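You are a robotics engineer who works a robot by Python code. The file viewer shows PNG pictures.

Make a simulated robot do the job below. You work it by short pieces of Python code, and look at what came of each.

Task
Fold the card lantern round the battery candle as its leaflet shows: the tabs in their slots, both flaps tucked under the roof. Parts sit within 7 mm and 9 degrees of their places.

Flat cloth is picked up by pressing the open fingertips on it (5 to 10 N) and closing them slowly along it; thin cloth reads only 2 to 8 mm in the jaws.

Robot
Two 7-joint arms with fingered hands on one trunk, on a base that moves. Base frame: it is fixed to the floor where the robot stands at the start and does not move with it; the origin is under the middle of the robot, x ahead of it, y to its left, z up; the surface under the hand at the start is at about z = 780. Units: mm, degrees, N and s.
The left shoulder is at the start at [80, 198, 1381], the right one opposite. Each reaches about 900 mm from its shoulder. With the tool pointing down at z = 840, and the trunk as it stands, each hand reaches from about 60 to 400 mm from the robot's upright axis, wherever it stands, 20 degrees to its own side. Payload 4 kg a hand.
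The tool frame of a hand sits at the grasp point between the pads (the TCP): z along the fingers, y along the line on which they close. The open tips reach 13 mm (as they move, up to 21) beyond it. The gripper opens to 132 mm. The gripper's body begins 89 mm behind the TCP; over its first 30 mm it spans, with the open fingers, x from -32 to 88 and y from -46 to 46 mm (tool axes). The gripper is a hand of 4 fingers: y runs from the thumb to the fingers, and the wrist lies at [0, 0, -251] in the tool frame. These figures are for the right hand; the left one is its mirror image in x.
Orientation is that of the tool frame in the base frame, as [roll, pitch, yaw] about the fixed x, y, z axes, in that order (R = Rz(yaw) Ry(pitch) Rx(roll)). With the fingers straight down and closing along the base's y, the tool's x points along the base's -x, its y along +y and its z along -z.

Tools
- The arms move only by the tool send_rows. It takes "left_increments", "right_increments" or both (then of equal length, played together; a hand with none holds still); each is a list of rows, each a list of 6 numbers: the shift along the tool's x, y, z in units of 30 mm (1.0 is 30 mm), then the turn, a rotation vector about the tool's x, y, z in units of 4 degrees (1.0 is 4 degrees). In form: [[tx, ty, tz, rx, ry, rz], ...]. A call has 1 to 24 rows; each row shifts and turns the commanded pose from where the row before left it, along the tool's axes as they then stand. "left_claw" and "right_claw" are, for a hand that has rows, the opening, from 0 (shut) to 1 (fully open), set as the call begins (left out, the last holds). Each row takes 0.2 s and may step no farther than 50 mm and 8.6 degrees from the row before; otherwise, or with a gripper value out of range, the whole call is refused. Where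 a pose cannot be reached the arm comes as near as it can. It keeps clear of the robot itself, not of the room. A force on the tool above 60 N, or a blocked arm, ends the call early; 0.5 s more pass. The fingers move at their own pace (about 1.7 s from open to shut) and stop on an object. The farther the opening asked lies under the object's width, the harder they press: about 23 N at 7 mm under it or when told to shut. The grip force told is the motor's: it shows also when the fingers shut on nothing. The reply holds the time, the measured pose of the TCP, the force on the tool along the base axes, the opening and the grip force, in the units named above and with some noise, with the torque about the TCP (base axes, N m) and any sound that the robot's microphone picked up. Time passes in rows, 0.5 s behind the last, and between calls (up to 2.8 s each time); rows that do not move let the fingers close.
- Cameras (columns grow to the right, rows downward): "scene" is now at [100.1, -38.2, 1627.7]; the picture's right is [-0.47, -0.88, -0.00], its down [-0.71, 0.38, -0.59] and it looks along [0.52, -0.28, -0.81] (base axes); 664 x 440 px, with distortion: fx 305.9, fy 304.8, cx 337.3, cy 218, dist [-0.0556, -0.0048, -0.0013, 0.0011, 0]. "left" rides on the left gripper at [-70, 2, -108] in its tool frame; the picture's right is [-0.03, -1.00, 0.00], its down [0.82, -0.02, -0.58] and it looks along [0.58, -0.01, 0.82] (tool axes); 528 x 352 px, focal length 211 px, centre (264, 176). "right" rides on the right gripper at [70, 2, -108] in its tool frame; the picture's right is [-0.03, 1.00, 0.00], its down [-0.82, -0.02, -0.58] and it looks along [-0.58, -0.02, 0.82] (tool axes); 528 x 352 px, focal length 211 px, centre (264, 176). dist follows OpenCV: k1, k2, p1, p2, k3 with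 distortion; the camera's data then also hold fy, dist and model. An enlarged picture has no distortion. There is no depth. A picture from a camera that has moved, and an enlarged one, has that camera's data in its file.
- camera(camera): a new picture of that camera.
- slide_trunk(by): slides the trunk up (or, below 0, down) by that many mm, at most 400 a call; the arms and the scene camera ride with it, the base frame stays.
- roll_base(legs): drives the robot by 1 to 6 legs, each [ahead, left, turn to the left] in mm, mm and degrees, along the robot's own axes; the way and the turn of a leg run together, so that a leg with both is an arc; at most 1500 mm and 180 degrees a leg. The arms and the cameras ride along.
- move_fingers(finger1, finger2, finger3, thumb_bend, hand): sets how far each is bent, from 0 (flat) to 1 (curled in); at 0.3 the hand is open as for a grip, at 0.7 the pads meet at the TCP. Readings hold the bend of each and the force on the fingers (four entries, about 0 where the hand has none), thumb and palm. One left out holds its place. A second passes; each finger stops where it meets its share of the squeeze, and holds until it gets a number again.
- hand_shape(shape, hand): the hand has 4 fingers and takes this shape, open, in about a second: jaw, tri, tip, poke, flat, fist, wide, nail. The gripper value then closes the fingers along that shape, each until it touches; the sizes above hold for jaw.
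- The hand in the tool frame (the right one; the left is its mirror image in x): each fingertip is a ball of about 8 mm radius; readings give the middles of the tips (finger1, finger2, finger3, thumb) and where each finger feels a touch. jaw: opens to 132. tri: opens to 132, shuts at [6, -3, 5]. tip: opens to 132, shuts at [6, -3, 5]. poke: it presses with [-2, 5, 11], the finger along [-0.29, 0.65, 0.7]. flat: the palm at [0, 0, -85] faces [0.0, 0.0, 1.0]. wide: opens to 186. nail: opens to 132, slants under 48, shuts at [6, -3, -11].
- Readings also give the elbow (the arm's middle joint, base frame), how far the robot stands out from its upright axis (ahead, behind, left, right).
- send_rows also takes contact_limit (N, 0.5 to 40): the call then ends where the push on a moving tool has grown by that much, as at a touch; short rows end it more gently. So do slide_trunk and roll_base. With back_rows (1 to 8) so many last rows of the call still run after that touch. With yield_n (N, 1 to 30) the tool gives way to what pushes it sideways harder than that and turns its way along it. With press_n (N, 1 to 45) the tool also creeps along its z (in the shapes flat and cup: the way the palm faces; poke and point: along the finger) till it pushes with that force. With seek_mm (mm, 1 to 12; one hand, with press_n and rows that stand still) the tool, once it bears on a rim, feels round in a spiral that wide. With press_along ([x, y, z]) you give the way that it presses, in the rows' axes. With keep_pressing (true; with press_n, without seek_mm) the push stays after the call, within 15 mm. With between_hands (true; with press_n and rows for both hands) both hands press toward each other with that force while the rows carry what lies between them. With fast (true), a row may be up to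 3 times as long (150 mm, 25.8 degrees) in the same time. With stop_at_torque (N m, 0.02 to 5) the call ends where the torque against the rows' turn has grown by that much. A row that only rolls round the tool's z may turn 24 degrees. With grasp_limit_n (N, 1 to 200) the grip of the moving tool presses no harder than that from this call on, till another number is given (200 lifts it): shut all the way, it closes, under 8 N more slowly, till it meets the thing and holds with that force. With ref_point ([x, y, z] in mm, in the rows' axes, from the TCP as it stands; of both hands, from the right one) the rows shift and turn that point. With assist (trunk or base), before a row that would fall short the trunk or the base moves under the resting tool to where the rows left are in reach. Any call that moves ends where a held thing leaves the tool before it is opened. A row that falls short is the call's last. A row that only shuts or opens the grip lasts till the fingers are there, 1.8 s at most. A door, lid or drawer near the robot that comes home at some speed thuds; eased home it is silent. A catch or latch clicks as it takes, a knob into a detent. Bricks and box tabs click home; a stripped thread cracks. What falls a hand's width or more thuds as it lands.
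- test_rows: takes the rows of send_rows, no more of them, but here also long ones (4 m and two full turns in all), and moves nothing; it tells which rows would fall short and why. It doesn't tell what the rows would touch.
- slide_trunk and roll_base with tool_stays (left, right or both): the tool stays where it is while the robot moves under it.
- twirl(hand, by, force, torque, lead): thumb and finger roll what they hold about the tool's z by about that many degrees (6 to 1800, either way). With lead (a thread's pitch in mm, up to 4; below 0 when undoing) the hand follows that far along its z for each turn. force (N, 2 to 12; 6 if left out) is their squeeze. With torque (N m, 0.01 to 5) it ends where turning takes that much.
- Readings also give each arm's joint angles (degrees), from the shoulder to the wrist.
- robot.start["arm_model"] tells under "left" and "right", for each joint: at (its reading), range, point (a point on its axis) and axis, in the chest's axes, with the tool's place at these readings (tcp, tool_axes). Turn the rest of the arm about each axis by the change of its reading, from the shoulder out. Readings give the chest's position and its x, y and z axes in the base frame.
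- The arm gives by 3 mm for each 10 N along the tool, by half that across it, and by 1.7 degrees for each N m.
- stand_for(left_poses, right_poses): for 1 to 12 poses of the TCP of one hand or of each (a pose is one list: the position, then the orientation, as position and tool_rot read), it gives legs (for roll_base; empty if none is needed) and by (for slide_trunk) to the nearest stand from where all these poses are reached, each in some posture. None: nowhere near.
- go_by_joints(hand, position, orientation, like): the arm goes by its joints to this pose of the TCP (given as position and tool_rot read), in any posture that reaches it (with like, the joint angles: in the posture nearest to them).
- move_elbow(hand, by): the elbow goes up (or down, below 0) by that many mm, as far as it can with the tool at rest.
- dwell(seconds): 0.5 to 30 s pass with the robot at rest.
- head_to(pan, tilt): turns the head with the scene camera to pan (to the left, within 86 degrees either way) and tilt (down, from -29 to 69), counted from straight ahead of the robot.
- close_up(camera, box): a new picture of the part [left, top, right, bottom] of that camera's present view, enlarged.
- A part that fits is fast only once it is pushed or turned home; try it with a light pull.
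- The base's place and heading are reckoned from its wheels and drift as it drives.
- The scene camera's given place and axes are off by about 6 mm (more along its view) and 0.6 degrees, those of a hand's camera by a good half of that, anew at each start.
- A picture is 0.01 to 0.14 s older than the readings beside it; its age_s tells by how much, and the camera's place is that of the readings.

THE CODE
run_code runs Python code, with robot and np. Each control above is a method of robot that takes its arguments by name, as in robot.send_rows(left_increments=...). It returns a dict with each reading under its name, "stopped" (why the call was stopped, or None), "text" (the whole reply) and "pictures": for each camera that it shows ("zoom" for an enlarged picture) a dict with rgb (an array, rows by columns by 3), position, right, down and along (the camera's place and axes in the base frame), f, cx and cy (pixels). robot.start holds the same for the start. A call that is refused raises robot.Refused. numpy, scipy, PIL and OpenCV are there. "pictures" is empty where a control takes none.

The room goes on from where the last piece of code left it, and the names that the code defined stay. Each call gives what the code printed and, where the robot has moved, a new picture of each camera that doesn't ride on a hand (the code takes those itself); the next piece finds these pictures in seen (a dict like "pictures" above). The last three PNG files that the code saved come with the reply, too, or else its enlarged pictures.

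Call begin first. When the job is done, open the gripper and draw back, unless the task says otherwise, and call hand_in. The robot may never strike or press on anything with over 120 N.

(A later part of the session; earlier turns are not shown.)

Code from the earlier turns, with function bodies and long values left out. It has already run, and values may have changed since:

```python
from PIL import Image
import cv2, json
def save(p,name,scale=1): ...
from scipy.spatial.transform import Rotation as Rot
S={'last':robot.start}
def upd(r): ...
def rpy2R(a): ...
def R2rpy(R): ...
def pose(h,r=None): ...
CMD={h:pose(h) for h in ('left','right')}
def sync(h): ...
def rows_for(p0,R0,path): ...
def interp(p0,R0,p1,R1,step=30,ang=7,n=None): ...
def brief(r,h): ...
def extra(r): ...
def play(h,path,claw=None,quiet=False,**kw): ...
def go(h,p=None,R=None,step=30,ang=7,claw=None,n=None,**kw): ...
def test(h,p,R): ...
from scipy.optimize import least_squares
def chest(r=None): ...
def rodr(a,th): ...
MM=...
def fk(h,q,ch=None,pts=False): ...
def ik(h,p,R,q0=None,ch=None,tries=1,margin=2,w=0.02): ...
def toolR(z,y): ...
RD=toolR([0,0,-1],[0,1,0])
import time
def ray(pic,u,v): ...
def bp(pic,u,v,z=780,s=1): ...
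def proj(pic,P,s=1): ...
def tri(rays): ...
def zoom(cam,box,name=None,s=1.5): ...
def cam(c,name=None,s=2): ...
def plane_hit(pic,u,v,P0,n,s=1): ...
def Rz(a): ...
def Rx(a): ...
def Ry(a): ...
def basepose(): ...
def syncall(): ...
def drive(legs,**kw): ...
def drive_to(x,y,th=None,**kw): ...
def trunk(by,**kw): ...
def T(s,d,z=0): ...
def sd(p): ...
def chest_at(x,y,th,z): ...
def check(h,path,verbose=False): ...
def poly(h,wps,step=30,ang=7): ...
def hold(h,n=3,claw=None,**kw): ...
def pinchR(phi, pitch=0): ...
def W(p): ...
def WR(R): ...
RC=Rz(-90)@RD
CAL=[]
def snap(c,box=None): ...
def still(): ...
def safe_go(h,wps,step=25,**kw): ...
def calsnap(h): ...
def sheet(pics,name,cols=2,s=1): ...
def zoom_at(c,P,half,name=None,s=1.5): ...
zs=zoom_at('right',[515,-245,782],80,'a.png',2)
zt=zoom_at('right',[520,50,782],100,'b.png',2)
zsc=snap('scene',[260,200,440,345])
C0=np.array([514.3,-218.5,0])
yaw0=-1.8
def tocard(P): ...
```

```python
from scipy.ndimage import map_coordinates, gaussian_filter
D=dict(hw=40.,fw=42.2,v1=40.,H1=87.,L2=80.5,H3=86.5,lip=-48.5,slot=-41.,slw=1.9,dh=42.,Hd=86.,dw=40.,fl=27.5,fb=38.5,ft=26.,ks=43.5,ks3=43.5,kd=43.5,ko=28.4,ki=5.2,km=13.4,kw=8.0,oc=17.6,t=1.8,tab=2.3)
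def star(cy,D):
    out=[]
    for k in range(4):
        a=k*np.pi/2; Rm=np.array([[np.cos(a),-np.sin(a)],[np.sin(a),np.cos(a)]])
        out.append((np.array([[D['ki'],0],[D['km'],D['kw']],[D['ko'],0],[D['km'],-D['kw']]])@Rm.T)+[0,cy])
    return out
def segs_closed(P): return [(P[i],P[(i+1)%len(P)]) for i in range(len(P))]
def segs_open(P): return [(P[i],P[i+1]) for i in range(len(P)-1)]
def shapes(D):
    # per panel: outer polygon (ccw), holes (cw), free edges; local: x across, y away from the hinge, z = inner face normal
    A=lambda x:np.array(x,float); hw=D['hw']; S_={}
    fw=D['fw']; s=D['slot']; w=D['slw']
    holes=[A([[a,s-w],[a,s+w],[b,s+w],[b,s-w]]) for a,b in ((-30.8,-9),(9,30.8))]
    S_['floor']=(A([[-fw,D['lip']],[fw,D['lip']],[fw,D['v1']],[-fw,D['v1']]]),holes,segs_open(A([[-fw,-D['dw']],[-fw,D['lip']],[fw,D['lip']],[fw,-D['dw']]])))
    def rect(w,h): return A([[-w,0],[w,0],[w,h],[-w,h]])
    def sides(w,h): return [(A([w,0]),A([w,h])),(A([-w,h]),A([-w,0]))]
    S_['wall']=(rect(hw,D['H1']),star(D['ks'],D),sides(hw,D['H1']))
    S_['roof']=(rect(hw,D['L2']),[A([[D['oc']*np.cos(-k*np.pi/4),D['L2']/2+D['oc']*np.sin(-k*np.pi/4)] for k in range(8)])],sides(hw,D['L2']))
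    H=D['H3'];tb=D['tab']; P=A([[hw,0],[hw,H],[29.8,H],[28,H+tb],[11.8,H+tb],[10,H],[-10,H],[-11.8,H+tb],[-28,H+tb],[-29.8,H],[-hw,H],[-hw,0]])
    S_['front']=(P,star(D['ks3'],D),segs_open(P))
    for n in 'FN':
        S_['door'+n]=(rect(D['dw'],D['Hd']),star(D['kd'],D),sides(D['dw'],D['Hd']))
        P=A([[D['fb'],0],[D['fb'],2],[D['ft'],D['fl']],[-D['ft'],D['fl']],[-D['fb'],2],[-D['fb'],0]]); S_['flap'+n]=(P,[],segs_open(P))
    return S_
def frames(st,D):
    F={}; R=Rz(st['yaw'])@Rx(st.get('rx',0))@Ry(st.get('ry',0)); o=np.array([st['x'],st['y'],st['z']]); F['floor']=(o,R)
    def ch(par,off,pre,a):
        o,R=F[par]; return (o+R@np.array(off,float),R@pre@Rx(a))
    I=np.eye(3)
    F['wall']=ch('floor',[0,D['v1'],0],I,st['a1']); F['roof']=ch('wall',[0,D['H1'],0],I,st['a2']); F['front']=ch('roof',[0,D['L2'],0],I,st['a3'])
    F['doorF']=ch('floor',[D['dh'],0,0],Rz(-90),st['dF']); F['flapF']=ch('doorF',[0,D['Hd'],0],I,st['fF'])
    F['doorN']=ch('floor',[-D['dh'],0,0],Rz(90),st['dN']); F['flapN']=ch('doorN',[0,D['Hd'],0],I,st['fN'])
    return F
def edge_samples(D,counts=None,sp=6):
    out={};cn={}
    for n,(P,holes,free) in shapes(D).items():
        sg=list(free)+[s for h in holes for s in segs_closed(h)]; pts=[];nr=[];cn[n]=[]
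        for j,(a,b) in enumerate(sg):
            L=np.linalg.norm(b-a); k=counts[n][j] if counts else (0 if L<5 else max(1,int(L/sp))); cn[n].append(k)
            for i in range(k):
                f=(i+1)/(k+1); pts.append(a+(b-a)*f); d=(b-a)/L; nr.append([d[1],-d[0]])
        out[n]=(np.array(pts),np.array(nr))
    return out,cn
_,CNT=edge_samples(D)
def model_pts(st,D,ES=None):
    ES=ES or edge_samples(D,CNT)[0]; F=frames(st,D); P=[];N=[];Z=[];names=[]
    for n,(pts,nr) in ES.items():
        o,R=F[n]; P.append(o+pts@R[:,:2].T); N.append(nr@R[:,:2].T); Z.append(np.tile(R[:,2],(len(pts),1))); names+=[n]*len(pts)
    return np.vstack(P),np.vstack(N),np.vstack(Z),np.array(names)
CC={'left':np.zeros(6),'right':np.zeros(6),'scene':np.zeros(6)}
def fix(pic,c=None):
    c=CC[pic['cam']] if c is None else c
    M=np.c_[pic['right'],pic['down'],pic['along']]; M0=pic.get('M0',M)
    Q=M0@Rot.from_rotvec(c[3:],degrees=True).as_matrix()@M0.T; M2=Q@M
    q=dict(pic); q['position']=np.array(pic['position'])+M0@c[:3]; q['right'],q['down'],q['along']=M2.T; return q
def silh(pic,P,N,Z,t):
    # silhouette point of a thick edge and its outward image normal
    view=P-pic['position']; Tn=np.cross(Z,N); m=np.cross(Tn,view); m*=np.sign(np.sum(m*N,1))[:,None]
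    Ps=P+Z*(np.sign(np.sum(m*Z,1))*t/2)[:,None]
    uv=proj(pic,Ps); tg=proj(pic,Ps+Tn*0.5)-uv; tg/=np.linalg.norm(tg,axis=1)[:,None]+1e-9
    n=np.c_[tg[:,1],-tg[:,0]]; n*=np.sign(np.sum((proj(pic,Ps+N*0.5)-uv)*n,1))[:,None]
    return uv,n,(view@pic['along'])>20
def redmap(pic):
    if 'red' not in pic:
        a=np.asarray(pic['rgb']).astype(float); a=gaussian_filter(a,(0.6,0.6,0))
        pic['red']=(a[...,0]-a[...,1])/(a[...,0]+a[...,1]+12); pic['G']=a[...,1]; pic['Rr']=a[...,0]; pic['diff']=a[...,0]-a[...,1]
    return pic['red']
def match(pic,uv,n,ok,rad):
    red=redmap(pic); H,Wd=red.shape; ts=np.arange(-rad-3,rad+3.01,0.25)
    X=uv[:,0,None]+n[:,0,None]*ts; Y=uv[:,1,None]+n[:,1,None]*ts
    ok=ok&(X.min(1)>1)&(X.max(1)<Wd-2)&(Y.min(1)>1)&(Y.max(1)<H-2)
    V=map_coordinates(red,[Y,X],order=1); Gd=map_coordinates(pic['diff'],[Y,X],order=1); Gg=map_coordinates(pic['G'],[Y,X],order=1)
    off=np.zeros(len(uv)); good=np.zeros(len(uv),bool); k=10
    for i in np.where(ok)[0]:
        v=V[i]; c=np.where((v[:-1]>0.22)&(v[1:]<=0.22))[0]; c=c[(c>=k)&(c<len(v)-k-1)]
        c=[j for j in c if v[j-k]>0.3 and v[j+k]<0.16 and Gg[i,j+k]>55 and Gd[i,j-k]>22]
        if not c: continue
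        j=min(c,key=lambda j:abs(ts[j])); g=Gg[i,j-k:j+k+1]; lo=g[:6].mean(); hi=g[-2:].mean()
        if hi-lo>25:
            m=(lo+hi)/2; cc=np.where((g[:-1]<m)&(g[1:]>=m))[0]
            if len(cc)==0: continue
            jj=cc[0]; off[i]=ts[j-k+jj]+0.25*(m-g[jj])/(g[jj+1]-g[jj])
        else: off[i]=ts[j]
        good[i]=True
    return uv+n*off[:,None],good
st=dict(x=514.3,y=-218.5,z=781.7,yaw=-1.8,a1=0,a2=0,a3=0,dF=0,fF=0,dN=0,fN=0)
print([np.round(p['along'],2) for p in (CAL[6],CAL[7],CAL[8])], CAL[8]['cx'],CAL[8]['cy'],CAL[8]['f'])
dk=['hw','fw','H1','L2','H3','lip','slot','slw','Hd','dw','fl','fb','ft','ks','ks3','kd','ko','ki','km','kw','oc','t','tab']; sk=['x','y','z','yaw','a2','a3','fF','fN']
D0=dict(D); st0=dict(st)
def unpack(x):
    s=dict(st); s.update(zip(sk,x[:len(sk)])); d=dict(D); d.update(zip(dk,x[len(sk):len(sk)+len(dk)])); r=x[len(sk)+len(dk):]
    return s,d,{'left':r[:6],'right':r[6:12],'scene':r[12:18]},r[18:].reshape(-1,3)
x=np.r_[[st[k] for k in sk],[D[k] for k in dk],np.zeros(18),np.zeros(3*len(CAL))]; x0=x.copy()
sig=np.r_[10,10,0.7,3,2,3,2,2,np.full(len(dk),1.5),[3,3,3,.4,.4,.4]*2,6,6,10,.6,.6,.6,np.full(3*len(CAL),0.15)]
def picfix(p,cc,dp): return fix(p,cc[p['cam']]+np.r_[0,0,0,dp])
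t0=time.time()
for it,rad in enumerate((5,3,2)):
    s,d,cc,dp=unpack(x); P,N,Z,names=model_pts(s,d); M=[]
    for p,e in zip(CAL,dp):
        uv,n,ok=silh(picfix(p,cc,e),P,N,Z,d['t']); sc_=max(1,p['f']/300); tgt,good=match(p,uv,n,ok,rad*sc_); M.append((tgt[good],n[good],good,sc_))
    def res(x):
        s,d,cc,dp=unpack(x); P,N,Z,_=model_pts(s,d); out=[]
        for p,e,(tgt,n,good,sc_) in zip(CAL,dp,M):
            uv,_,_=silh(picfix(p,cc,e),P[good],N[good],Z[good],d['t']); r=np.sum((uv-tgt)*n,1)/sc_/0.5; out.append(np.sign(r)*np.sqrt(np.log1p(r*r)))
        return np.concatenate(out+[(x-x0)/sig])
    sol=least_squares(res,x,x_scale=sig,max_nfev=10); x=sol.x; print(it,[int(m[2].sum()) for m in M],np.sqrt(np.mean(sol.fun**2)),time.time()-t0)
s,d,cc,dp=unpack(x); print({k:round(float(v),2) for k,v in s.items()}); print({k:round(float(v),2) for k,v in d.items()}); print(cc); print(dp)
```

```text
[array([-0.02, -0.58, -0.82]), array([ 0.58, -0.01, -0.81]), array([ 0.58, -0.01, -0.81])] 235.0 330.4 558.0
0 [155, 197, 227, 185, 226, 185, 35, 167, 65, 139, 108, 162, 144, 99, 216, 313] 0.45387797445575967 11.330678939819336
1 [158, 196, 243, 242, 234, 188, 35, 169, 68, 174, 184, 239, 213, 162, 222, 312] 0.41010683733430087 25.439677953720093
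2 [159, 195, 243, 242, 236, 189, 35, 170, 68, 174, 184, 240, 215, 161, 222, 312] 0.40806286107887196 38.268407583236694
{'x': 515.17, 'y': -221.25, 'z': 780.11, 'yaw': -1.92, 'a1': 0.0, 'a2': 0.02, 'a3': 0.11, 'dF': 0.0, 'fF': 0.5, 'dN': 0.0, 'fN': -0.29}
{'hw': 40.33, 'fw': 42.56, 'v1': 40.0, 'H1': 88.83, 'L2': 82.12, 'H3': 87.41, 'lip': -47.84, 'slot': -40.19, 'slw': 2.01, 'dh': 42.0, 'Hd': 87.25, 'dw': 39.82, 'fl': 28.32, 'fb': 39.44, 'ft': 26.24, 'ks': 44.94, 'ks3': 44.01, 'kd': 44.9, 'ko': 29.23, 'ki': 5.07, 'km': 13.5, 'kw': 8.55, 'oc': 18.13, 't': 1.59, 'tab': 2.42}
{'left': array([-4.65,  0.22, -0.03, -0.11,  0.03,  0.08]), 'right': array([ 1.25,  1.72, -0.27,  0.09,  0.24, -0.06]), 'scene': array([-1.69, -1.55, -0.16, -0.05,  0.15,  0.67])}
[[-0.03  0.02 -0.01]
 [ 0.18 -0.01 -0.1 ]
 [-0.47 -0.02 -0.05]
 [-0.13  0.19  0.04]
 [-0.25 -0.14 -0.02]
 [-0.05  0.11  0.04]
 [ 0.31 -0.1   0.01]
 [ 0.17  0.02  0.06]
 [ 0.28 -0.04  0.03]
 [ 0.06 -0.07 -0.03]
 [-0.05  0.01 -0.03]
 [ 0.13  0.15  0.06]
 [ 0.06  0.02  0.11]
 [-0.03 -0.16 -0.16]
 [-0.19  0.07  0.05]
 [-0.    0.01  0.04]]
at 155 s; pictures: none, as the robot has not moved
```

```python
D.update(d); st.update({k:float(s[k]) for k in ('x','y','z','yaw')}); CC.update({k:v.copy() for k,v in cc.items()})
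def cw(u,v,h=0,s=None):
    s=s or st; return np.array([s['x'],s['y'],s['z']])+Rz(s['yaw'])@np.array([u,v,h],float)
def CR(R=np.eye(3),s=None): return Rz((s or st)['yaw'])@R
def overlay(pic,s=None,sc=2,col=(0,255,255),only=None,marks=()):
    s=s or st; q=fix(pic); im=cv2.resize(np.asarray(pic['rgb']).astype(np.uint8),None,fx=sc,fy=sc,interpolation=cv2.INTER_CUBIC); F=frames(s,D)
    for n,(P,holes,_) in shapes(D).items():
        if only and n not in only: continue
        o,R=F[n]
        for poly_ in [P]+holes:
            for a,b in segs_closed(poly_):
                X=o+np.linspace(a,b,6)@R[:,:2].T
                if np.all((X-q['position'])@q['along']>15): cv2.polylines(im,[np.round(proj(q,X,sc)*16).astype(np.int32)],False,col,1,cv2.LINE_AA,4)
    for m in marks:
        u,v=proj(q,np.array(m,float),sc)[0]; cv2.drawMarker(im,(int(u),int(v)),(255,255,0),cv2.MARKER_CROSS,12,1)
    return im
def saveim(im,name): Image.fromarray(im).save(name)
RL=CR(Ry(12)@RD)
pL=cw(80,0,0); 
tipz=lambda R,pts:min((R@np.array(t))[2] for t in pts)-8
zt0=782-tipz(RL,[[-18,28,5],[-18,-28,5]]); print('touch z',zt0)
safe_go('left',[(np.r_[pL[0]+20,-110,880],RL),(np.r_[pL[:2],850],RL),(np.r_[pL[:2],zt0+8],RL)],claw=0.3)
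r=go('left',np.r_[pL[:2],zt0-6],step=2,contact_limit=2); print(r['left_fingertips'])
r=hold('left',6,press_n=5,keep_pressing=True,press_along=[float(x) for x in RL.T@[0,0,-1]])
pl=snap('left'); saveim(overlay(pl),'a.png')
```

```text
touch z 798.6331484383887
left pos [ 599.8 -229.9  805.1] rot [ 179.4  -12.  -179.6] F [-0.1  0.   0.5] w 39.1 ff [0.0, 0.1, 0.0, 0.1, 0.0, 0.0] stop None t 157.6
   > left joints allow a turn about the tool's z of: [130.0, -220.0]
left pos [ 599.1 -230.1  800.6] rot [ 179.5  -12.  -179.6] F [ 0.7 -0.9 -0.7] w 39.1 ff [0.1, 0.0, 0.1, 0.1, 0.0, 0.0] stop stopped in row 4 (left hand): the force on the tool changed by as much as was asked; the commanded pose now lies on the row's line, as far along as the tool got t 159.0
   > left joints allow a turn about the tool's z of: [130.0, -220.0]
   > stopped in row 4 (left hand): the force on the tool changed by as much as was asked; the commanded pose now lies on the row's line, as far along as the tool got
[[-17.7, 28.5, 5.1], [18.6, 27.7, 4.4], [17.7, -28.3, 5.1], [-18.0, -28.3, 5.1]]
left pos [ 599.1 -230.1  800.1] rot [ 179.7  -11.9 -179.4] F [-0.8  0.8  5.1] w 39.4 ff [4.4, 0.0, 0.0, 0.0, 0.7, 0.1] stop None t 160.6
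   > left joints allow a turn about the tool's z of: [130.0, -220.0]
at 161 s; pictures: scene, a.png
```

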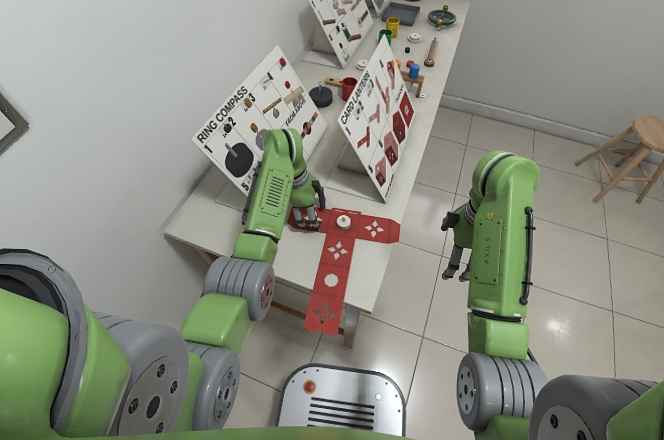

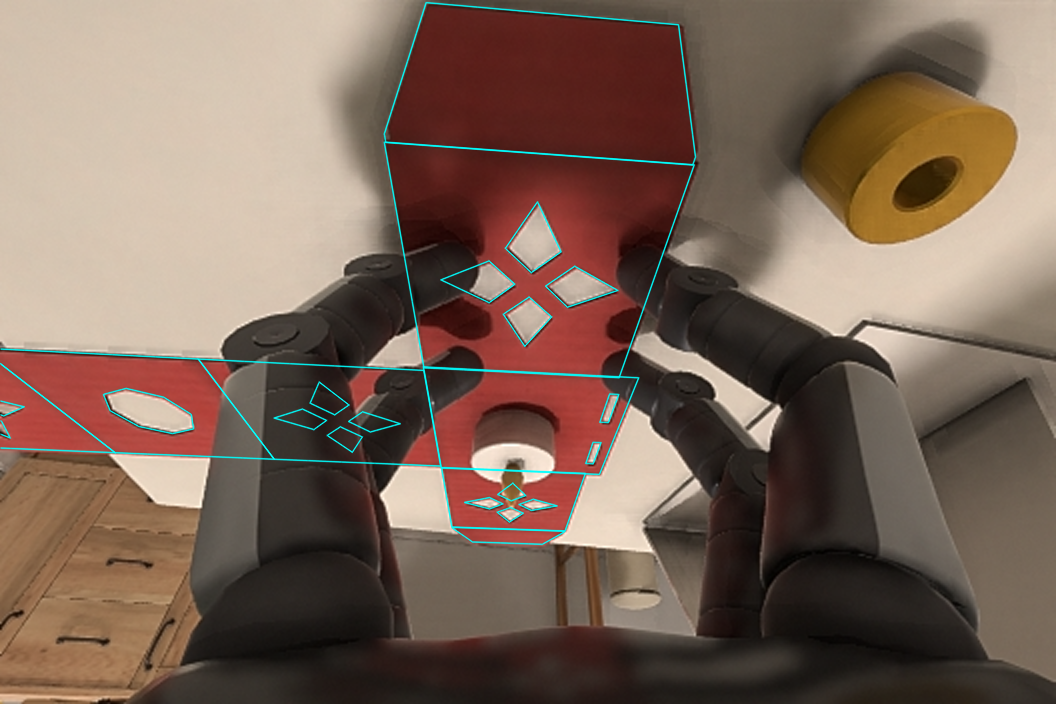

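```python
def err(h,p,R):
    pm,Rm=pose(h); return np.array(p)-pm, Rot.from_matrix(R@Rm.T).as_rotvec(degrees=True)
def settle(h,p,R,n=2,tol=0.6):
    for i in range(n):
        sync(h); dp,dr=err(h,p,R)
        if np.linalg.norm(dp)<tol and np.linalg.norm(dr)<0.4: break
        play(h,[(np.array(p,float),R)]*2,quiet=True)
    sync(h); print(h,'at',pose(h)[0],'err',*err(h,p,R))
def free(h,wps,step=25,claw=None,fine=True,**kw):
    sync(h); r=safe_go(h,wps,step,claw=claw,quiet=True,**kw)
    if r is None: return None
    if r['stopped'] or 'out of reach' in r['text']: brief(r,h); extra(r); sync(h); return None
    if fine: settle(h,*CMD[h])
    sync(h); return S['last']
def pinch_pose(s,u=-26,yl=60,flip=False,ang=0):
    # pinch of the tab wall from its near side edge; yl along the panel from its hinge; ang turns the hand in the panel's plane
    o,R=frames(s,D)['front']
    Rl=np.c_[[0,-1,0],[0,0,-1],[1,0,0]].astype(float)   # camera side towards the hinge
    if flip: Rl=Rl@Rz(180)
    return o+R@np.array([u,yl,0.]), R@Rz(ang)@Rl
def S_(**k): s=dict(st); s.update(k); return s
print(pinch_pose(S_(a1=90,a2=90,a3=90)))
print(S['last']['chest position'],S['last']['right_joint angles'])
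for ang in (0,-15,-30):
    q=np.array([0,-10,-5,120,125,-110,-57.]); print('ang',ang)
    for a in (0,20,45,70,90,105):
        p,R=pinch_pose(S_(a1=a),yl=58,flip=True,ang=ang); q,e=ik('right',p,R,q); print(a,p,q.round(0),round(e,1),fk('right',q,None,True)[2][3].round(0))
```

```text
(array([ 487.77, -262.47,  808.95]), array([[ 0.  , -0.03,  1.  ],
       [ 0.  , -1.  , -0.03],
       [ 1.  ,  0.  ,  0.  ]]))
[444.0, 317.5, 1273.1] [1.4, -35.7, 87.7, 61.8, 117.5, 150.7, -62.0]
ang 0
0 [498.2   48.43 780.11] [   3.  -11.  -17.   93.  125. -108.  -81.] 0.0 [252. 317. 944.]
20 [497.74  34.63 858.42] [   3.  -17.  -13.  109.  125. -108.  -46.] 0.0 [252. 336. 950.]
45 [495.95 -18.59 942.01] [   3.  -14.   -6.  117.  125. -109.   -3.] 0.0 [252. 297. 940.]
70 [ 493.15 -102.13  995.26] [   3.   -1.   -1.  110.  125. -109.   33.] 0.0 [250. 208. 936.]
90 [ 490.52 -180.4  1009.07] [   3.   12.   -1.   96.  125. -109.   53.] 0.0 [247. 130. 952.]
105 [ 488.53 -239.62 1001.27] [   3.   23.   -3.   81.  125. -109.   62.] 0.0 [246.  75. 975.]
ang -15
0 [498.2   48.43 780.11] [ -2. -20. -19.  99. 125. -86. -96.] 0.0 [241. 368. 962.]
20 [497.74  34.63 858.42] [ -1. -28. -13. 120. 113. -83. -57.] 0.0 [242. 396. 975.]
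45 [495.95 -18.59 942.01] [  0. -24.  -2. 129. 105. -95.  -1.] 0.0 [248. 341. 952.]
70 [ 493.15 -102.13  995.26] [   2.   -6.    7.  118.  110. -110.   45.] 0.0 [250. 212. 939.]
90 [ 490.52 -180.4  1009.07] [   2.   11.    8.   99.  116. -118.   67.] 0.0 [250. 114. 961.]
105 [ 488.53 -239.62 1001.27] [   2.   25.    4.   81.  118. -120.   76.] 0.0 [248.  50. 992.]
ang -30
0 [498.2   48.43 780.11] [ -32.  -26.  -20.  102.  153.  -48. -136.] 0.1 [157. 376. 980.]
20 [497.74  34.63 858.42] [-23. -36. -16. 129. 102. -40. -71.] 0.0 [ 163.  423. 1005.]
45 [495.95 -18.59 942.01] [-10. -31.   1. 139.  79. -79.   6.] 0.0 [223. 372. 967.]
70 [ 493.15 -102.13  995.26] [  -4.  -12.   20.  120.   96. -116.   58.] 0.0 [253. 206. 948.]
90 [ 490.52 -180.4  1009.07] [  -1.    8.   23.   95.  110. -130.   82.] 0.0 [258.  93. 982.]
105 [ 488.53 -239.62 1001.27] [  -1.   24.   18.   74.  115. -134.   88.] 0.0 [ 258.   25. 1021.]
at 161 s; pictures: none, as the robot has not moved
```

```python
def allsol(h,p,R,n=30):
    m=MM[h]; rs=np.random.RandomState(1); out=[]
    for k in range(n):
        q,e=ik(h,p,R,rs.uniform(m['rng'][:,0],m['rng'][:,1]),w=0.005)
        if e<0.5 and not any(np.abs(q-o)[[0,4,5,6]].max()<25 for o in out): out.append(q)
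    return out
for lab,(p,R) in {'a0':pinch_pose(S_(a1=0),yl=62,flip=True,ang=-15),'a90':pinch_pose(S_(a1=90),yl=62,flip=True,ang=-15),'re90':pinch_pose(S_(a1=90),yl=44,ang=20),'end':pinch_pose(S_(a1=90,a2=90,a3=90),yl=44,ang=20)}.items():
    print(lab,p,R[:,2]); [print('   ',q.round(0)) for q in allsol('right',p,R,20)]
```

```text
a0 [498.34  52.43 780.11] [ 0.96 -0.29  0.  ]
    [  -2.  -36.   13.   82. -104.   86.   32.]
    [ -2. -18. -24. 102. 126. -85. -97.]
a90 [ 490.52 -180.4  1013.07] [ 0.97 -0.03 -0.26]
    [   2.   -2.   35.   82.  115. -116.   63.]
    [   2.  -16.   63.   59. -142.  113.  159.]
re90 [ 490.52 -180.4   995.07] [ 0.94 -0.03  0.34]
    [   1.   15.   -7.   81. -104.  107.  -36.]
    [   1.    3.   18.   65.  145. -108. -149.]
end [ 487.77 -262.47  824.95] [ 0.94 -0.03 -0.34]
    [   2.   25.   10.   45.  102. -102.   22.]
    [   2.   21.   22.   33. -140.  100.  137.]
at 161 s; pictures: none, as the robot has not moved
```

```python
p0,R0=pinch_pose(S_(a1=0),yl=62,flip=True,ang=-15)
pi_=np.array([330,40,900.]); qi,e=ik('right',pi_,R0,[-2,-18,-10,102,126,-85,-97]); print(qi,e)
qn=np.array(S['last']['right_joint angles'])
for f in np.linspace(0,1,11):
    p,R,P=fk('right',qn+(qi-qn)*f,None,True); print(p.round(0),R[:,2].round(2),'wrist',P[5].round(0),'elbow',P[3].round(0))
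```

```text
[  49.9   -64.     81.95   48.62  148.67 -162.    -44.51] 20.184829361903684
[ 252. -116.  901.] [-0. -0. -1.] wrist [ 252. -116. 1152.] elbow [ 251.  177. 1062.]
[ 139. -153.  891.] [-0.34 -0.17 -0.93] wrist [ 223. -110. 1124.] elbow [ 247.  189. 1058.]
[  55. -197.  911.] [-0.56 -0.39 -0.73] wrist [ 195. -100. 1095.] elbow [ 245.  201. 1055.]
[  10. -239.  949.] [-0.63 -0.61 -0.47] wrist [ 169.  -85. 1067.] elbow [ 245.  213. 1052.]
[   7. -269.  992.] [-0.56 -0.81 -0.19] wrist [ 147.  -65. 1040.] elbow [ 247.  225. 1050.]
[  40. -278. 1028.] [-0.35 -0.94  0.06] wrist [ 127.  -43. 1013.] elbow [ 251.  236. 1048.]
[ 100. -260. 1050.] [-0.05 -0.97  0.25] wrist [112. -17. 987.] elbow [ 258.  247. 1047.]
[ 172. -215. 1049.] [ 0.28 -0.9   0.34] wrist [102.  11. 963.] elbow [ 266.  257. 1047.]
[ 244. -146. 1022.] [ 0.59 -0.74  0.33] wrist [ 96.  40. 939.] elbow [ 275.  265. 1048.]
[303. -62. 969.] [ 0.82 -0.53  0.21] wrist [ 96.  70. 917.] elbow [ 286.  272. 1049.]
[340.  24. 894.] [ 0.95 -0.3  -0.01] wrist [101. 100. 897.] elbow [ 299.  277. 1051.]
at 161 s; pictures: none, as the robot has not moved
```

```python
pi_=np.array([340,0,820.]); qi,e=ik('right',pi_,R0,[-2,-18,-10,102,126,-85,-97]); print(qi,e)
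if e<1:
    for f in np.linspace(0,1,6):
        p,R,P=fk('right',qn+(qi-qn)*f,None,True); print(p.round(0),R[:,2].round(2),'wrist',P[5].round(0),'elbow',P[3].round(0))
    try:
        r=upd(robot.go_by_joints(hand='right',position=[float(x) for x in pi_],orientation=[float(x) for x in R2rpy(R0)],like=[float(x) for x in qi])); sync('right'); brief(r,'right'); brief(r,'left'); extra(r); print(r['right_joint angles'],r['chest position'])
    except robot.Refused as ex: print('refused',ex)
    saveim(overlay(snap('right')),'a.png')
```

```text
[  44.84  -12.31   -8.83   94.92  147.54 -154.12  -42.59] 0.045460918088115115
[ 252. -116.  901.] [-0. -0. -1.] wrist [ 252. -116. 1152.] elbow [ 251.  177. 1062.]
[  62. -210.  881.] [-0.55 -0.4  -0.74] wrist [ 200. -110. 1066.] elbow [ 244.  190. 1018.]
[  15. -287.  943.] [-0.55 -0.81 -0.18] wrist [153. -82. 988.] elbow [243. 211. 982.]
[ 106. -279.  989.] [-0.05 -0.96  0.28] wrist [119. -38. 919.] elbow [251. 236. 956.]
[ 249. -166.  953.] [ 0.59 -0.72  0.36] wrist [101.  16. 863.] elbow [269. 260. 942.]
[340.  -0. 820.] [ 0.96 -0.29 -0.  ] wrist [100.  73. 820.] elbow [293. 280. 940.]
right pos [339.9   0.3 820.5] rot [90.  -0.1 73.1] F [ 0.2  1.1 -0.6] w 105.5 ff [0.0, 0.0, 0.1, 0.0, 0.0, 0.0] stop None t 167.2
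left pos [ 599.3 -230.3  800.3] rot [ 179.8  -11.8 -179.6] F [-1.   0.1  6.3] w 38.5 ff [3.9, 0.0, 0.0, 0.1, 1.6, 0.0] stop None t 167.2
[45.0, -27.3, 19.5, 81.1, 147.5, -154.4, -42.8] [443.1, 316.8, 1263.3]
at 167 s; pictures: scene, a.png
```

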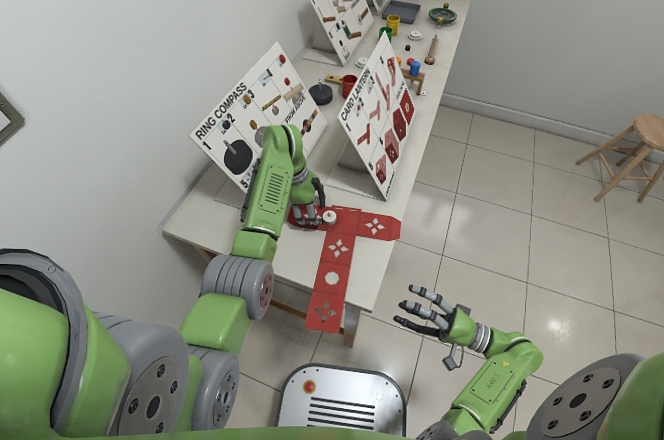

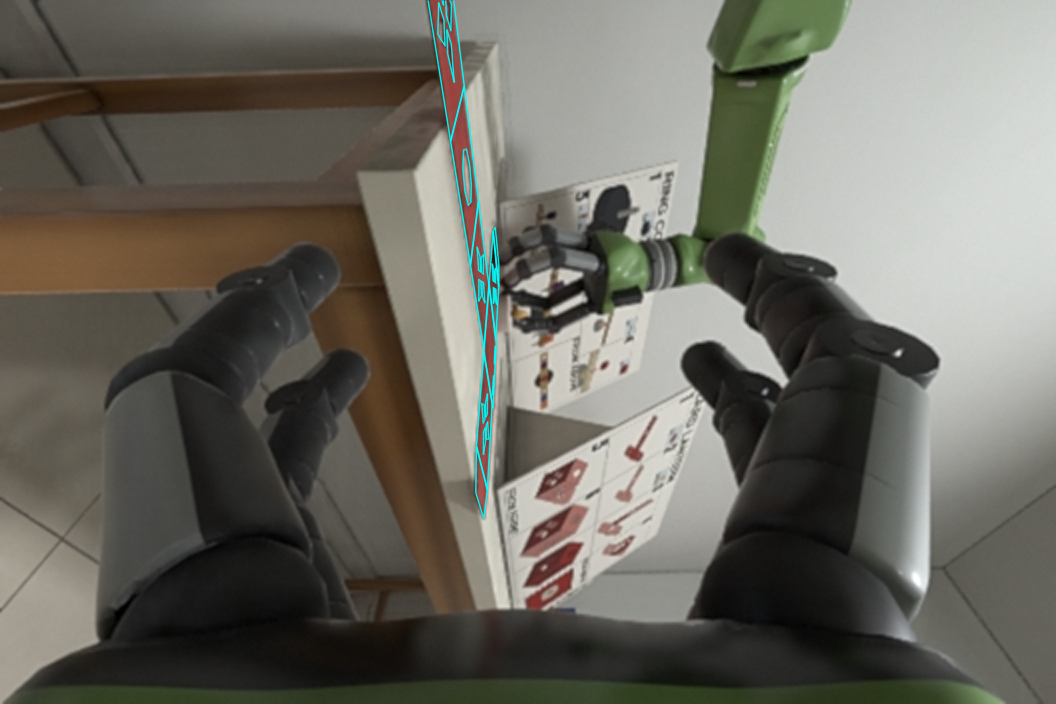

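```python
hold('right',5,claw=0.25,quiet=True)
r=free('right',[([385,75,810],R0),(p0-R0[:,2]*55+[0,0,1],R0)])
print(S['last']['right_joint angles'],S['last']['chest position'])
saveim(overlay(snap('right')),'a.png')
```

```text
right pos [370.5  52.2 811.4] rot [90.  -0.1 73. ] F [-0.3  0.2  0.1] w 33.0 ff [0.0, 0.0, 0.1, 0.0, 0.1, 0.1] stop None t 170.9
   > right hand out of reach, approached as far as the arm can: row 3 (row 3: the arm would meet the robot's body; short by 5.0 mm and 0.0 degrees)
   > right joints allow a turn about the tool's z of: [0.0, -130.0]
[49.8, -36.4, 22.8, 79.6, 151.1, -164.5, -42.5] [443.6, 317.2, 1276.4]
at 171 s; pictures: scene, a.png
```

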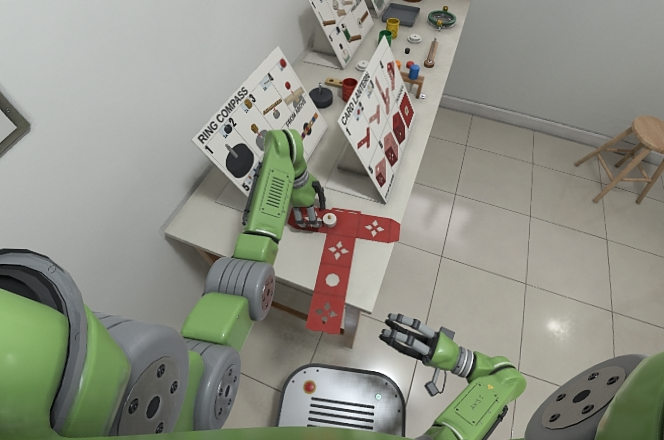

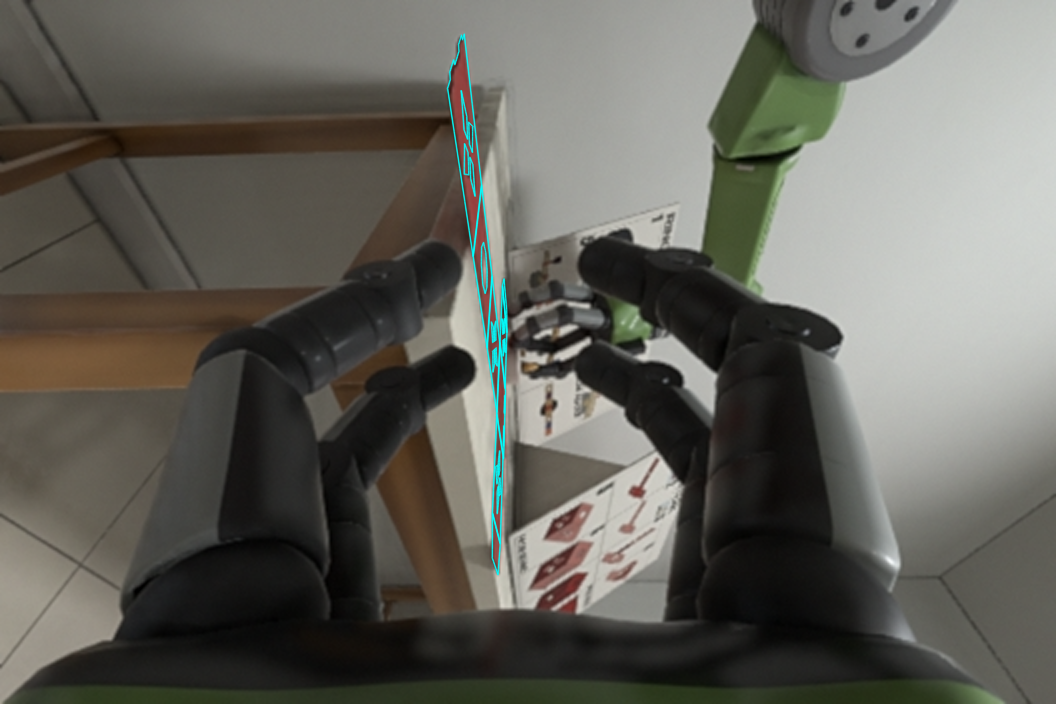

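```python
p0,R0=pinch_pose(S_(a1=0),yl=62,flip=True,ang=-22)
sync('right')
path=poly('right',[([410,58,805],Rz(-5)@R0),(p0-R0[:,2]*45+[0,0,1],R0)],step=15)
check('right',path,True)
rr=robot.test_rows(right_increments=rows_for(*CMD['right'],path)); print(rr['text'])
```

```text
[383.67  54.13 809.27] [  50.2   -38.25   19.27   83.18  141.38 -152.73  -54.32] 0.0 elbow [343.11 315.88 974.29]
[396.83  56.07 807.13] [  50.32  -40.91   16.99   86.    135.27 -143.82  -63.1 ] 0.0 elbow [358.74 329.29 981.63]
[410.  58. 805.] [  49.73  -43.63   15.05   88.15  130.63 -135.28  -71.23] 0.0 elbow [372.23 343.42 990.39]
[421.8   61.17 799.03] [  44.07  -43.14   13.83   87.55  128.16 -128.45  -76.53] 0.0 elbow [361.46 355.72 990.02]
[433.6   64.34 793.06] [  37.51  -42.58   12.76   86.79  126.4  -121.09  -81.77] 0.0 elbow [346.89 367.87 989.36]
[445.4   67.5  787.09] [  30.05  -41.91   11.83   85.86  125.45 -113.28  -86.97] 0.0 elbow [328.29 378.75 988.31]
[457.2   70.67 781.11] [  21.81  -41.12   11.01   84.78  125.41 -105.18  -92.14] 0.0 elbow [306.07 386.91 986.8 ]
right hand would fall short: row 1, 2, 3, 4, 5, 6, 7 (row 1: the arm would meet the robot's body; short by 6.0 mm and 2.0 degrees; the last pose is in reach with the trunk moved by 100.0 mm; with assist the robot looks for a place from which the rows are in reach)
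right fingertips at the last pose, as now bent (base frame): [[469.0, 84.0, 806.0], [455.0, 51.0, 806.0], [455.0, 51.0, 758.0], [469.0, 84.0, 757.0]]
at 171 s; pictures: scene
```

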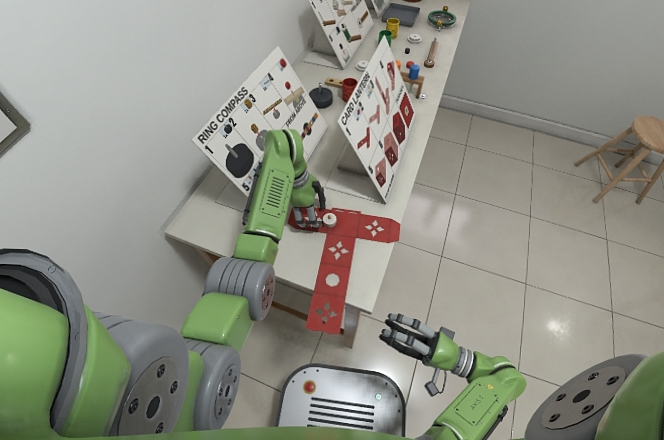

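```python
sync('left'); go('left',CMD['left'][0]+[0,0,15],step=8)
trunk(105,tool_stays='both'); print(pose('left')[0],pose('right')[0])
path=poly('right',[([410,58,805],Rz(-5)@R0),(p0-R0[:,2]*45+[0,0,1],R0),(p0,R0)],step=25)
path+=[pinch_pose(S_(a1=a),yl=62,flip=True,ang=-22+a/90*22) for a in range(8,104,8)]
rr=robot.test_rows(right_increments=rows_for(*CMD['right'],path)); print(len(path),rr['text'])
```

```text
left pos [ 600.2 -229.8  813.4] rot [ 179.7  -12.  -179.5] F [ 0.  -1.4  0.3] w 38.8 ff [0.0, 0.0, 0.0, 0.0, 0.0, 0.1] stop None t 171.7
   > left joints allow a turn about the tool's z of: [130.0, -220.0]
chest [445.4, 317.1, 1371.1] None
[ 599.9 -230.3  813.7] [371.   52.1 811.5]
19 every row is in reach
right fingertips at the last pose, as now bent (base frame): [[493.0, -230.0, 1029.0], [494.0, -227.0, 993.0], [496.0, -179.0, 998.0], [495.0, -181.0, 1034.0]]
at 176 s; pictures: scene
```

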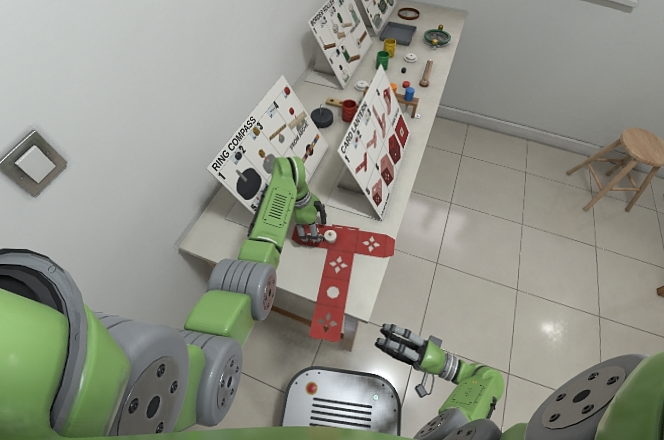

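```python
r=free('right',[([410,58,805],Rz(-5)@R0),(p0-R0[:,2]*40+[0,0,1],R0)],step=15)
def press_left(u=82,v=0,n=5):
    RL=CR(Ry(12)@RD); p=cw(u,v,0)
    free('left',[(np.r_[p[:2],807],RL)],step=10)
    go('left',np.r_[p[:2],794],step=2,contact_limit=2,quiet=True)
    return hold('left',6,press_n=n,keep_pressing=True,press_along=[float(x) for x in RL.T@[0,0,-1]])
press_left()
saveim(overlay(snap('right')),'a.png'); saveim(overlay(snap('left')),'b.png')
```

```text
right at [461.3  68.9 780.9] err [ 0.47 -0.25  0.21] [ 0.19 -0.3   0.08]
left at [ 597.1 -225.7  805.7] err [0.02 1.7  1.3 ] [ 0.2   0.09 -0.36]
left pos [ 597.8 -225.7  800.5] rot [180.  -11.8 178.4] F [0.4 0.8 6.6] w 40.0 ff [6.3, 0.0, 0.0, 0.0, 0.0, 0.0] stop None t 182.9
   > left joints allow a turn about the tool's z of: [140.0, -200.0]
at 183 s; pictures: scene, a.png, b.png
```

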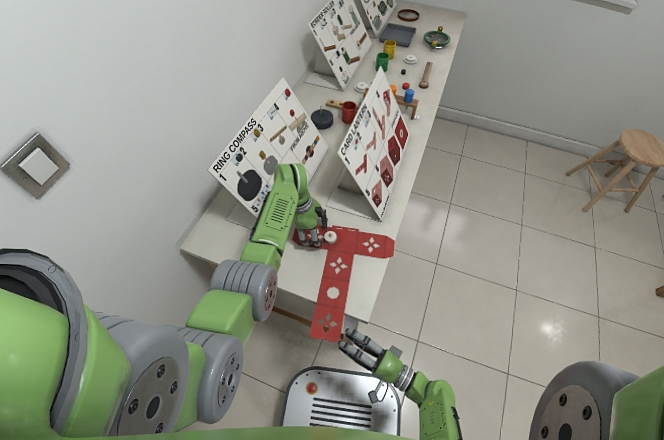

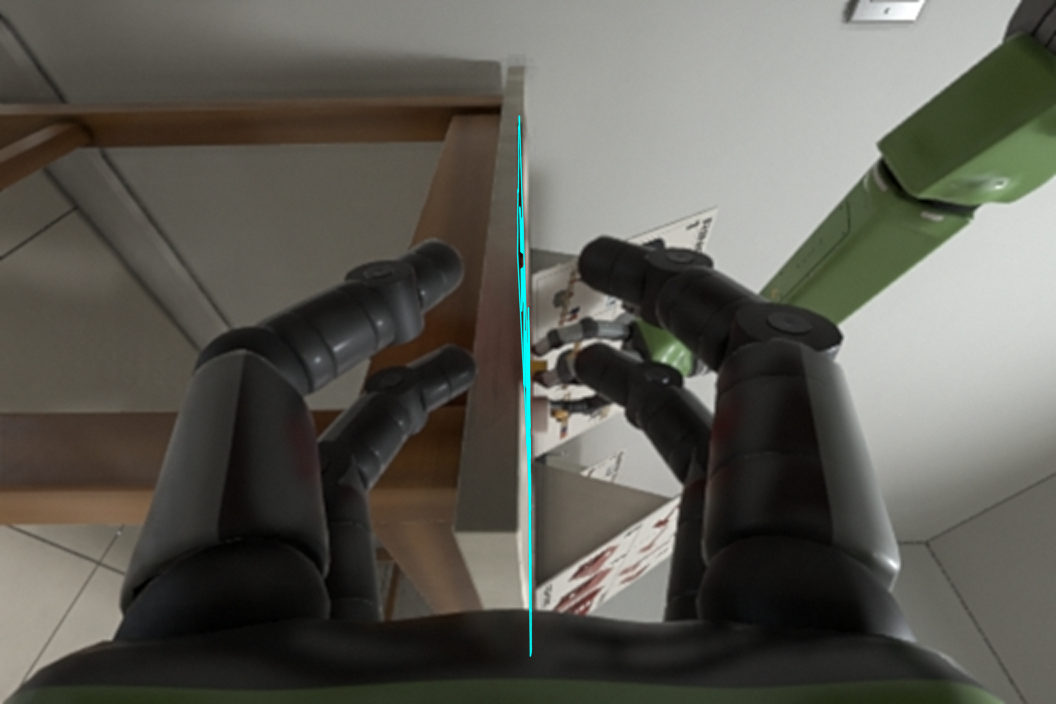

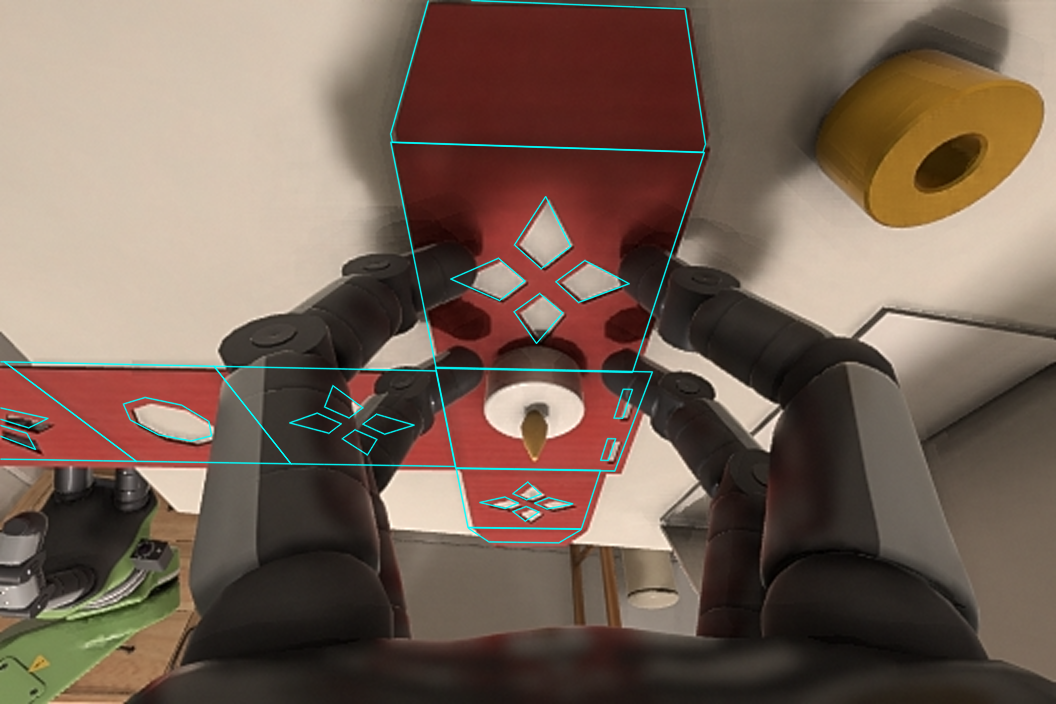

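```python
ES0=edge_samples(D,CNT)[0]
def fit(pics,keys,s=None,rads=(6,3,2),only=None,sig=None,verbose=True):
    s=dict(s or st); Q=[fix(p) for p in pics]
    for p,q in zip(pics,Q): redmap(q)
    x=np.array([s[k] for k in keys],float); x0=x.copy(); sg=np.array([(sig or {}).get(k,20.) for k in keys])
    for rad in rads:
        s.update(zip(keys,x)); P,N,Z,names=model_pts(s,D,ES0); M=[]
        for q in Q:
            uv,n,ok=silh(q,P,N,Z,D['t']); 
            if only: ok&=np.isin(names,only)
            c=max(1,q['f']/300); tgt,good=match(q,uv,n,ok,rad*c); M.append((tgt[good],n[good],good,c))
        def res(x):
            t=dict(s); t.update(zip(keys,x)); P,N,Z,_=model_pts(t,D,ES0); out=[]
            for q,(tgt,n,good,c) in zip(Q,M):
                if not good.any(): continue
                uv,_,_=silh(q,P[good],N[good],Z[good],D['t']); r=np.sum((uv-tgt)*n,1)/c/(0.25*rad); out.append(np.sign(r)*np.sqrt(np.log1p(r*r)))
            return np.concatenate(out+[(x-x0)/sg])
        sol=least_squares(res,x,max_nfev=20); x=sol.x
    s.update({k:float(v) for k,v in zip(keys,x)})
    if verbose: print('fit',{k:round(s[k],1) for k in keys},'n',[{n:int((m[2]&(names==n)).sum()) for n in dict.fromkeys(names[m[2]].tolist())} for m in M],'rms',round(float(np.sqrt(np.mean(sol.fun**2))),2))
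    return s
def tocard(P,s=None):
    s=s or st; return Rz(-s['yaw'])@(np.array(P)-[s['x'],s['y'],s['z']])
sync('left'); go('left',CMD['left'][0]+[0,0,70],step=15,quiet=True)
free('left',[(cw(20,0,80),CR(RD))],claw=0.42)
pl=snap('left'); zsc=zoom_at('scene',cw(0,60,0),80)
st=fit([pl],['x','y','yaw']); fit([zsc],['x','y','yaw','dN','fN','a2','a3'])
saveim(overlay(pl),'a.png'); saveim(overlay(zsc,sc=1.5),'b.png')
```

```text
left at [ 538.4 -222.2  860.1] err [-3.25  0.28  0.01] [ 0.2  -0.11 -0.32]
fit {'x': 515.4, 'y': -223.0, 'yaw': -1.1} n [{'floor': 27, 'wall': 25, 'roof': 33, 'front': 11, 'doorF': 40, 'doorN': 52, 'flapN': 16}] rms 0.46
fit {'x': 515.5, 'y': -222.6, 'yaw': -1.0, 'dN': -0.1, 'fN': 0.1, 'a2': 0.5, 'a3': -0.6} n [{'floor': 18, 'wall': 52, 'roof': 42, 'front': 2, 'doorF': 6, 'doorN': 52, 'flapN': 16}] rms 0.18
at 186 s; pictures: scene, a.png, b.png
```

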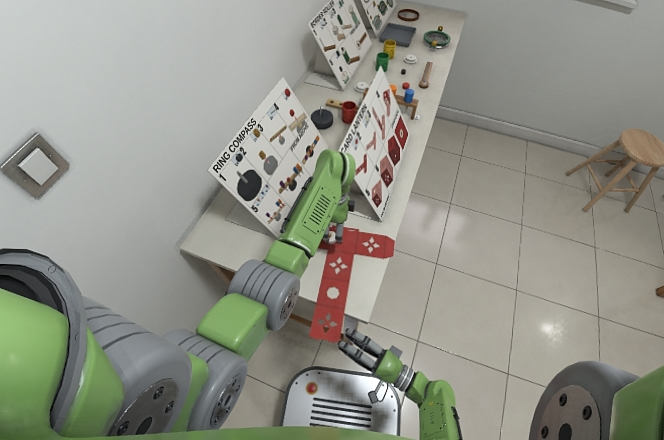

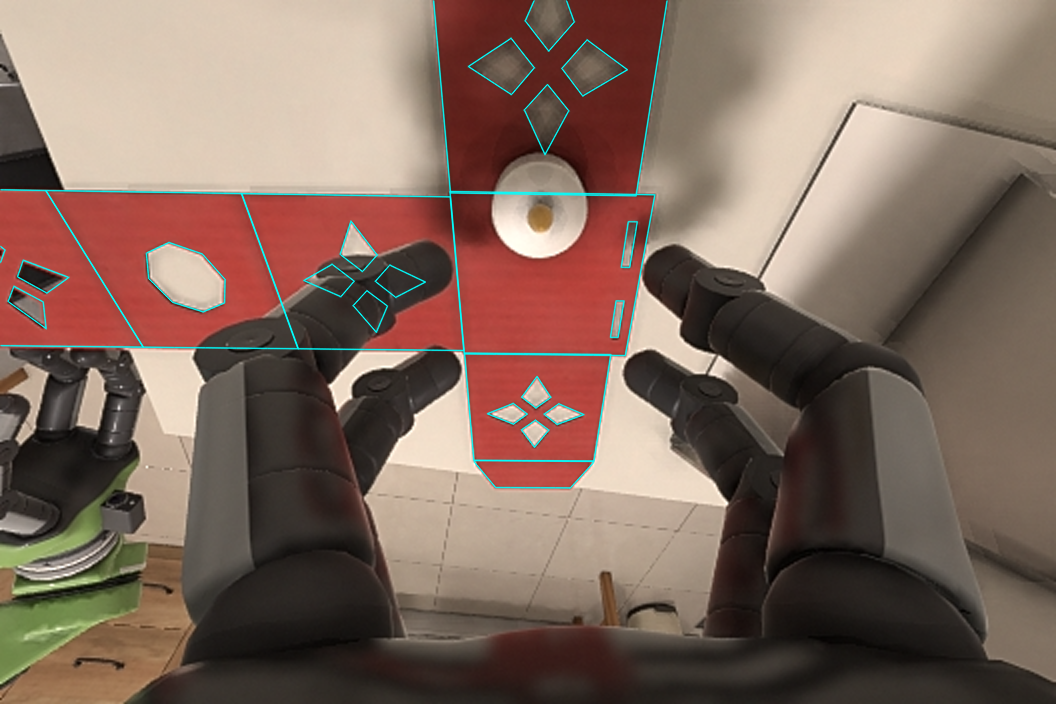

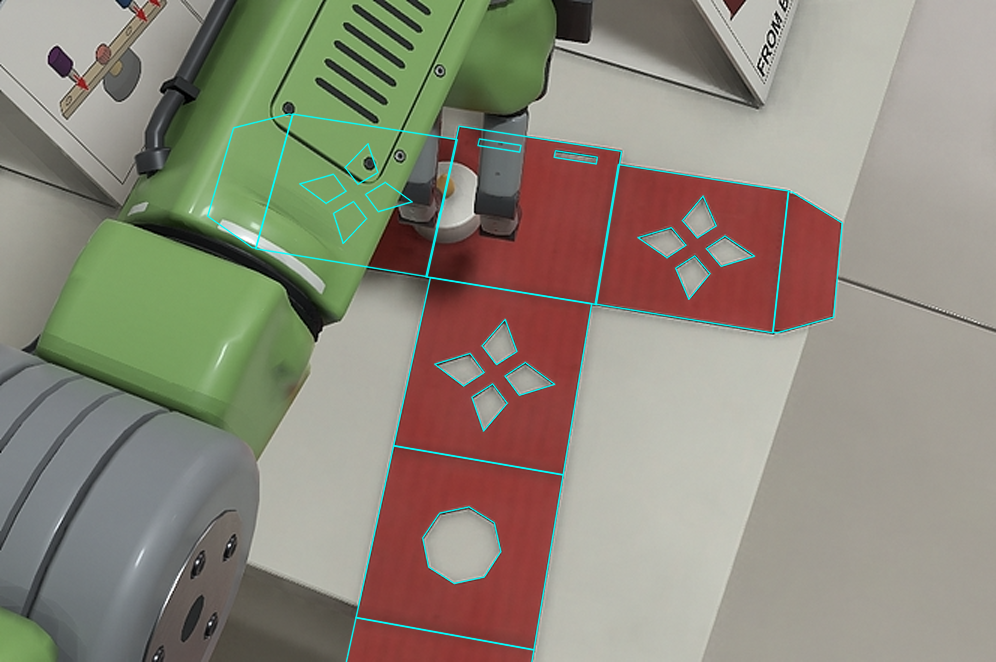

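```python
def circ(pic,im,c,r,sc=2,col=(0,255,0)):
    a=np.linspace(0,2*np.pi,40); X=np.array(c)+np.c_[r*np.cos(a),r*np.sin(a),0*a]; cv2.polylines(im,[np.round(proj(fix(pic),X,sc)*16).astype(np.int32)],True,col,1,cv2.LINE_AA,4)
cnd=bp(fix(pl),540,211,798.6,2); print(cnd,tocard(cnd))
free('left',[(np.r_[cnd[:2],825],CR(RD))])
go('left',np.r_[cnd[:2],800],step=5,quiet=True); settle('left',np.r_[cnd[:2],797.5],CR(RD))
r=hold('left',6,claw=0,grasp_limit_n=6); print(r['left_fingertips'])
z_g=r['left_position'][2]
go('left',CMD['left'][0]+[0,0,12],step=6,quiet=True)
free('left',[(np.r_[cw(0,0)[:2],z_g+10],CR(RD))],step=10)
pl=snap('left'); im=overlay(pl); circ(pl,im,np.r_[cw(0,0)[:2],798.6+pose('left')[0][2]-z_g],19); saveim(im,'a.png')
```

```text
[ 555.79 -221.96  798.6 ] [40.32  1.8  18.49]
left at [ 555.7 -222.3  827. ] err [ 0.09  0.34 -2.  ] [-0.49  0.41 -0.05]
left at [ 557.2 -220.3  796.3] err [-1.41 -1.66  1.2 ] [ 0.1  -0.1  -0.05]
left pos [ 556.9 -220.2  796.4] rot [-179.9    0.   178.9] F [ 0.9  0.1 -0.2] w 14.4 ff [4.4, 6.6, 5.0, 0.0, 5.8, 0.1] stop None t 193.8
   > left joints allow a turn about the tool's z of: [150.0, -190.0]
[[-18.3, 16.2, 4.3], [17.5, 16.8, 6.2], [17.8, -14.6, 5.5], [-19.1, -13.4, 4.5]]
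left at [ 514.3 -222.1  805.4] err [ 1.14 -0.86  1.  ] [-0.1   0.2  -0.15]
at 198 s; pictures: scene, a.png
```

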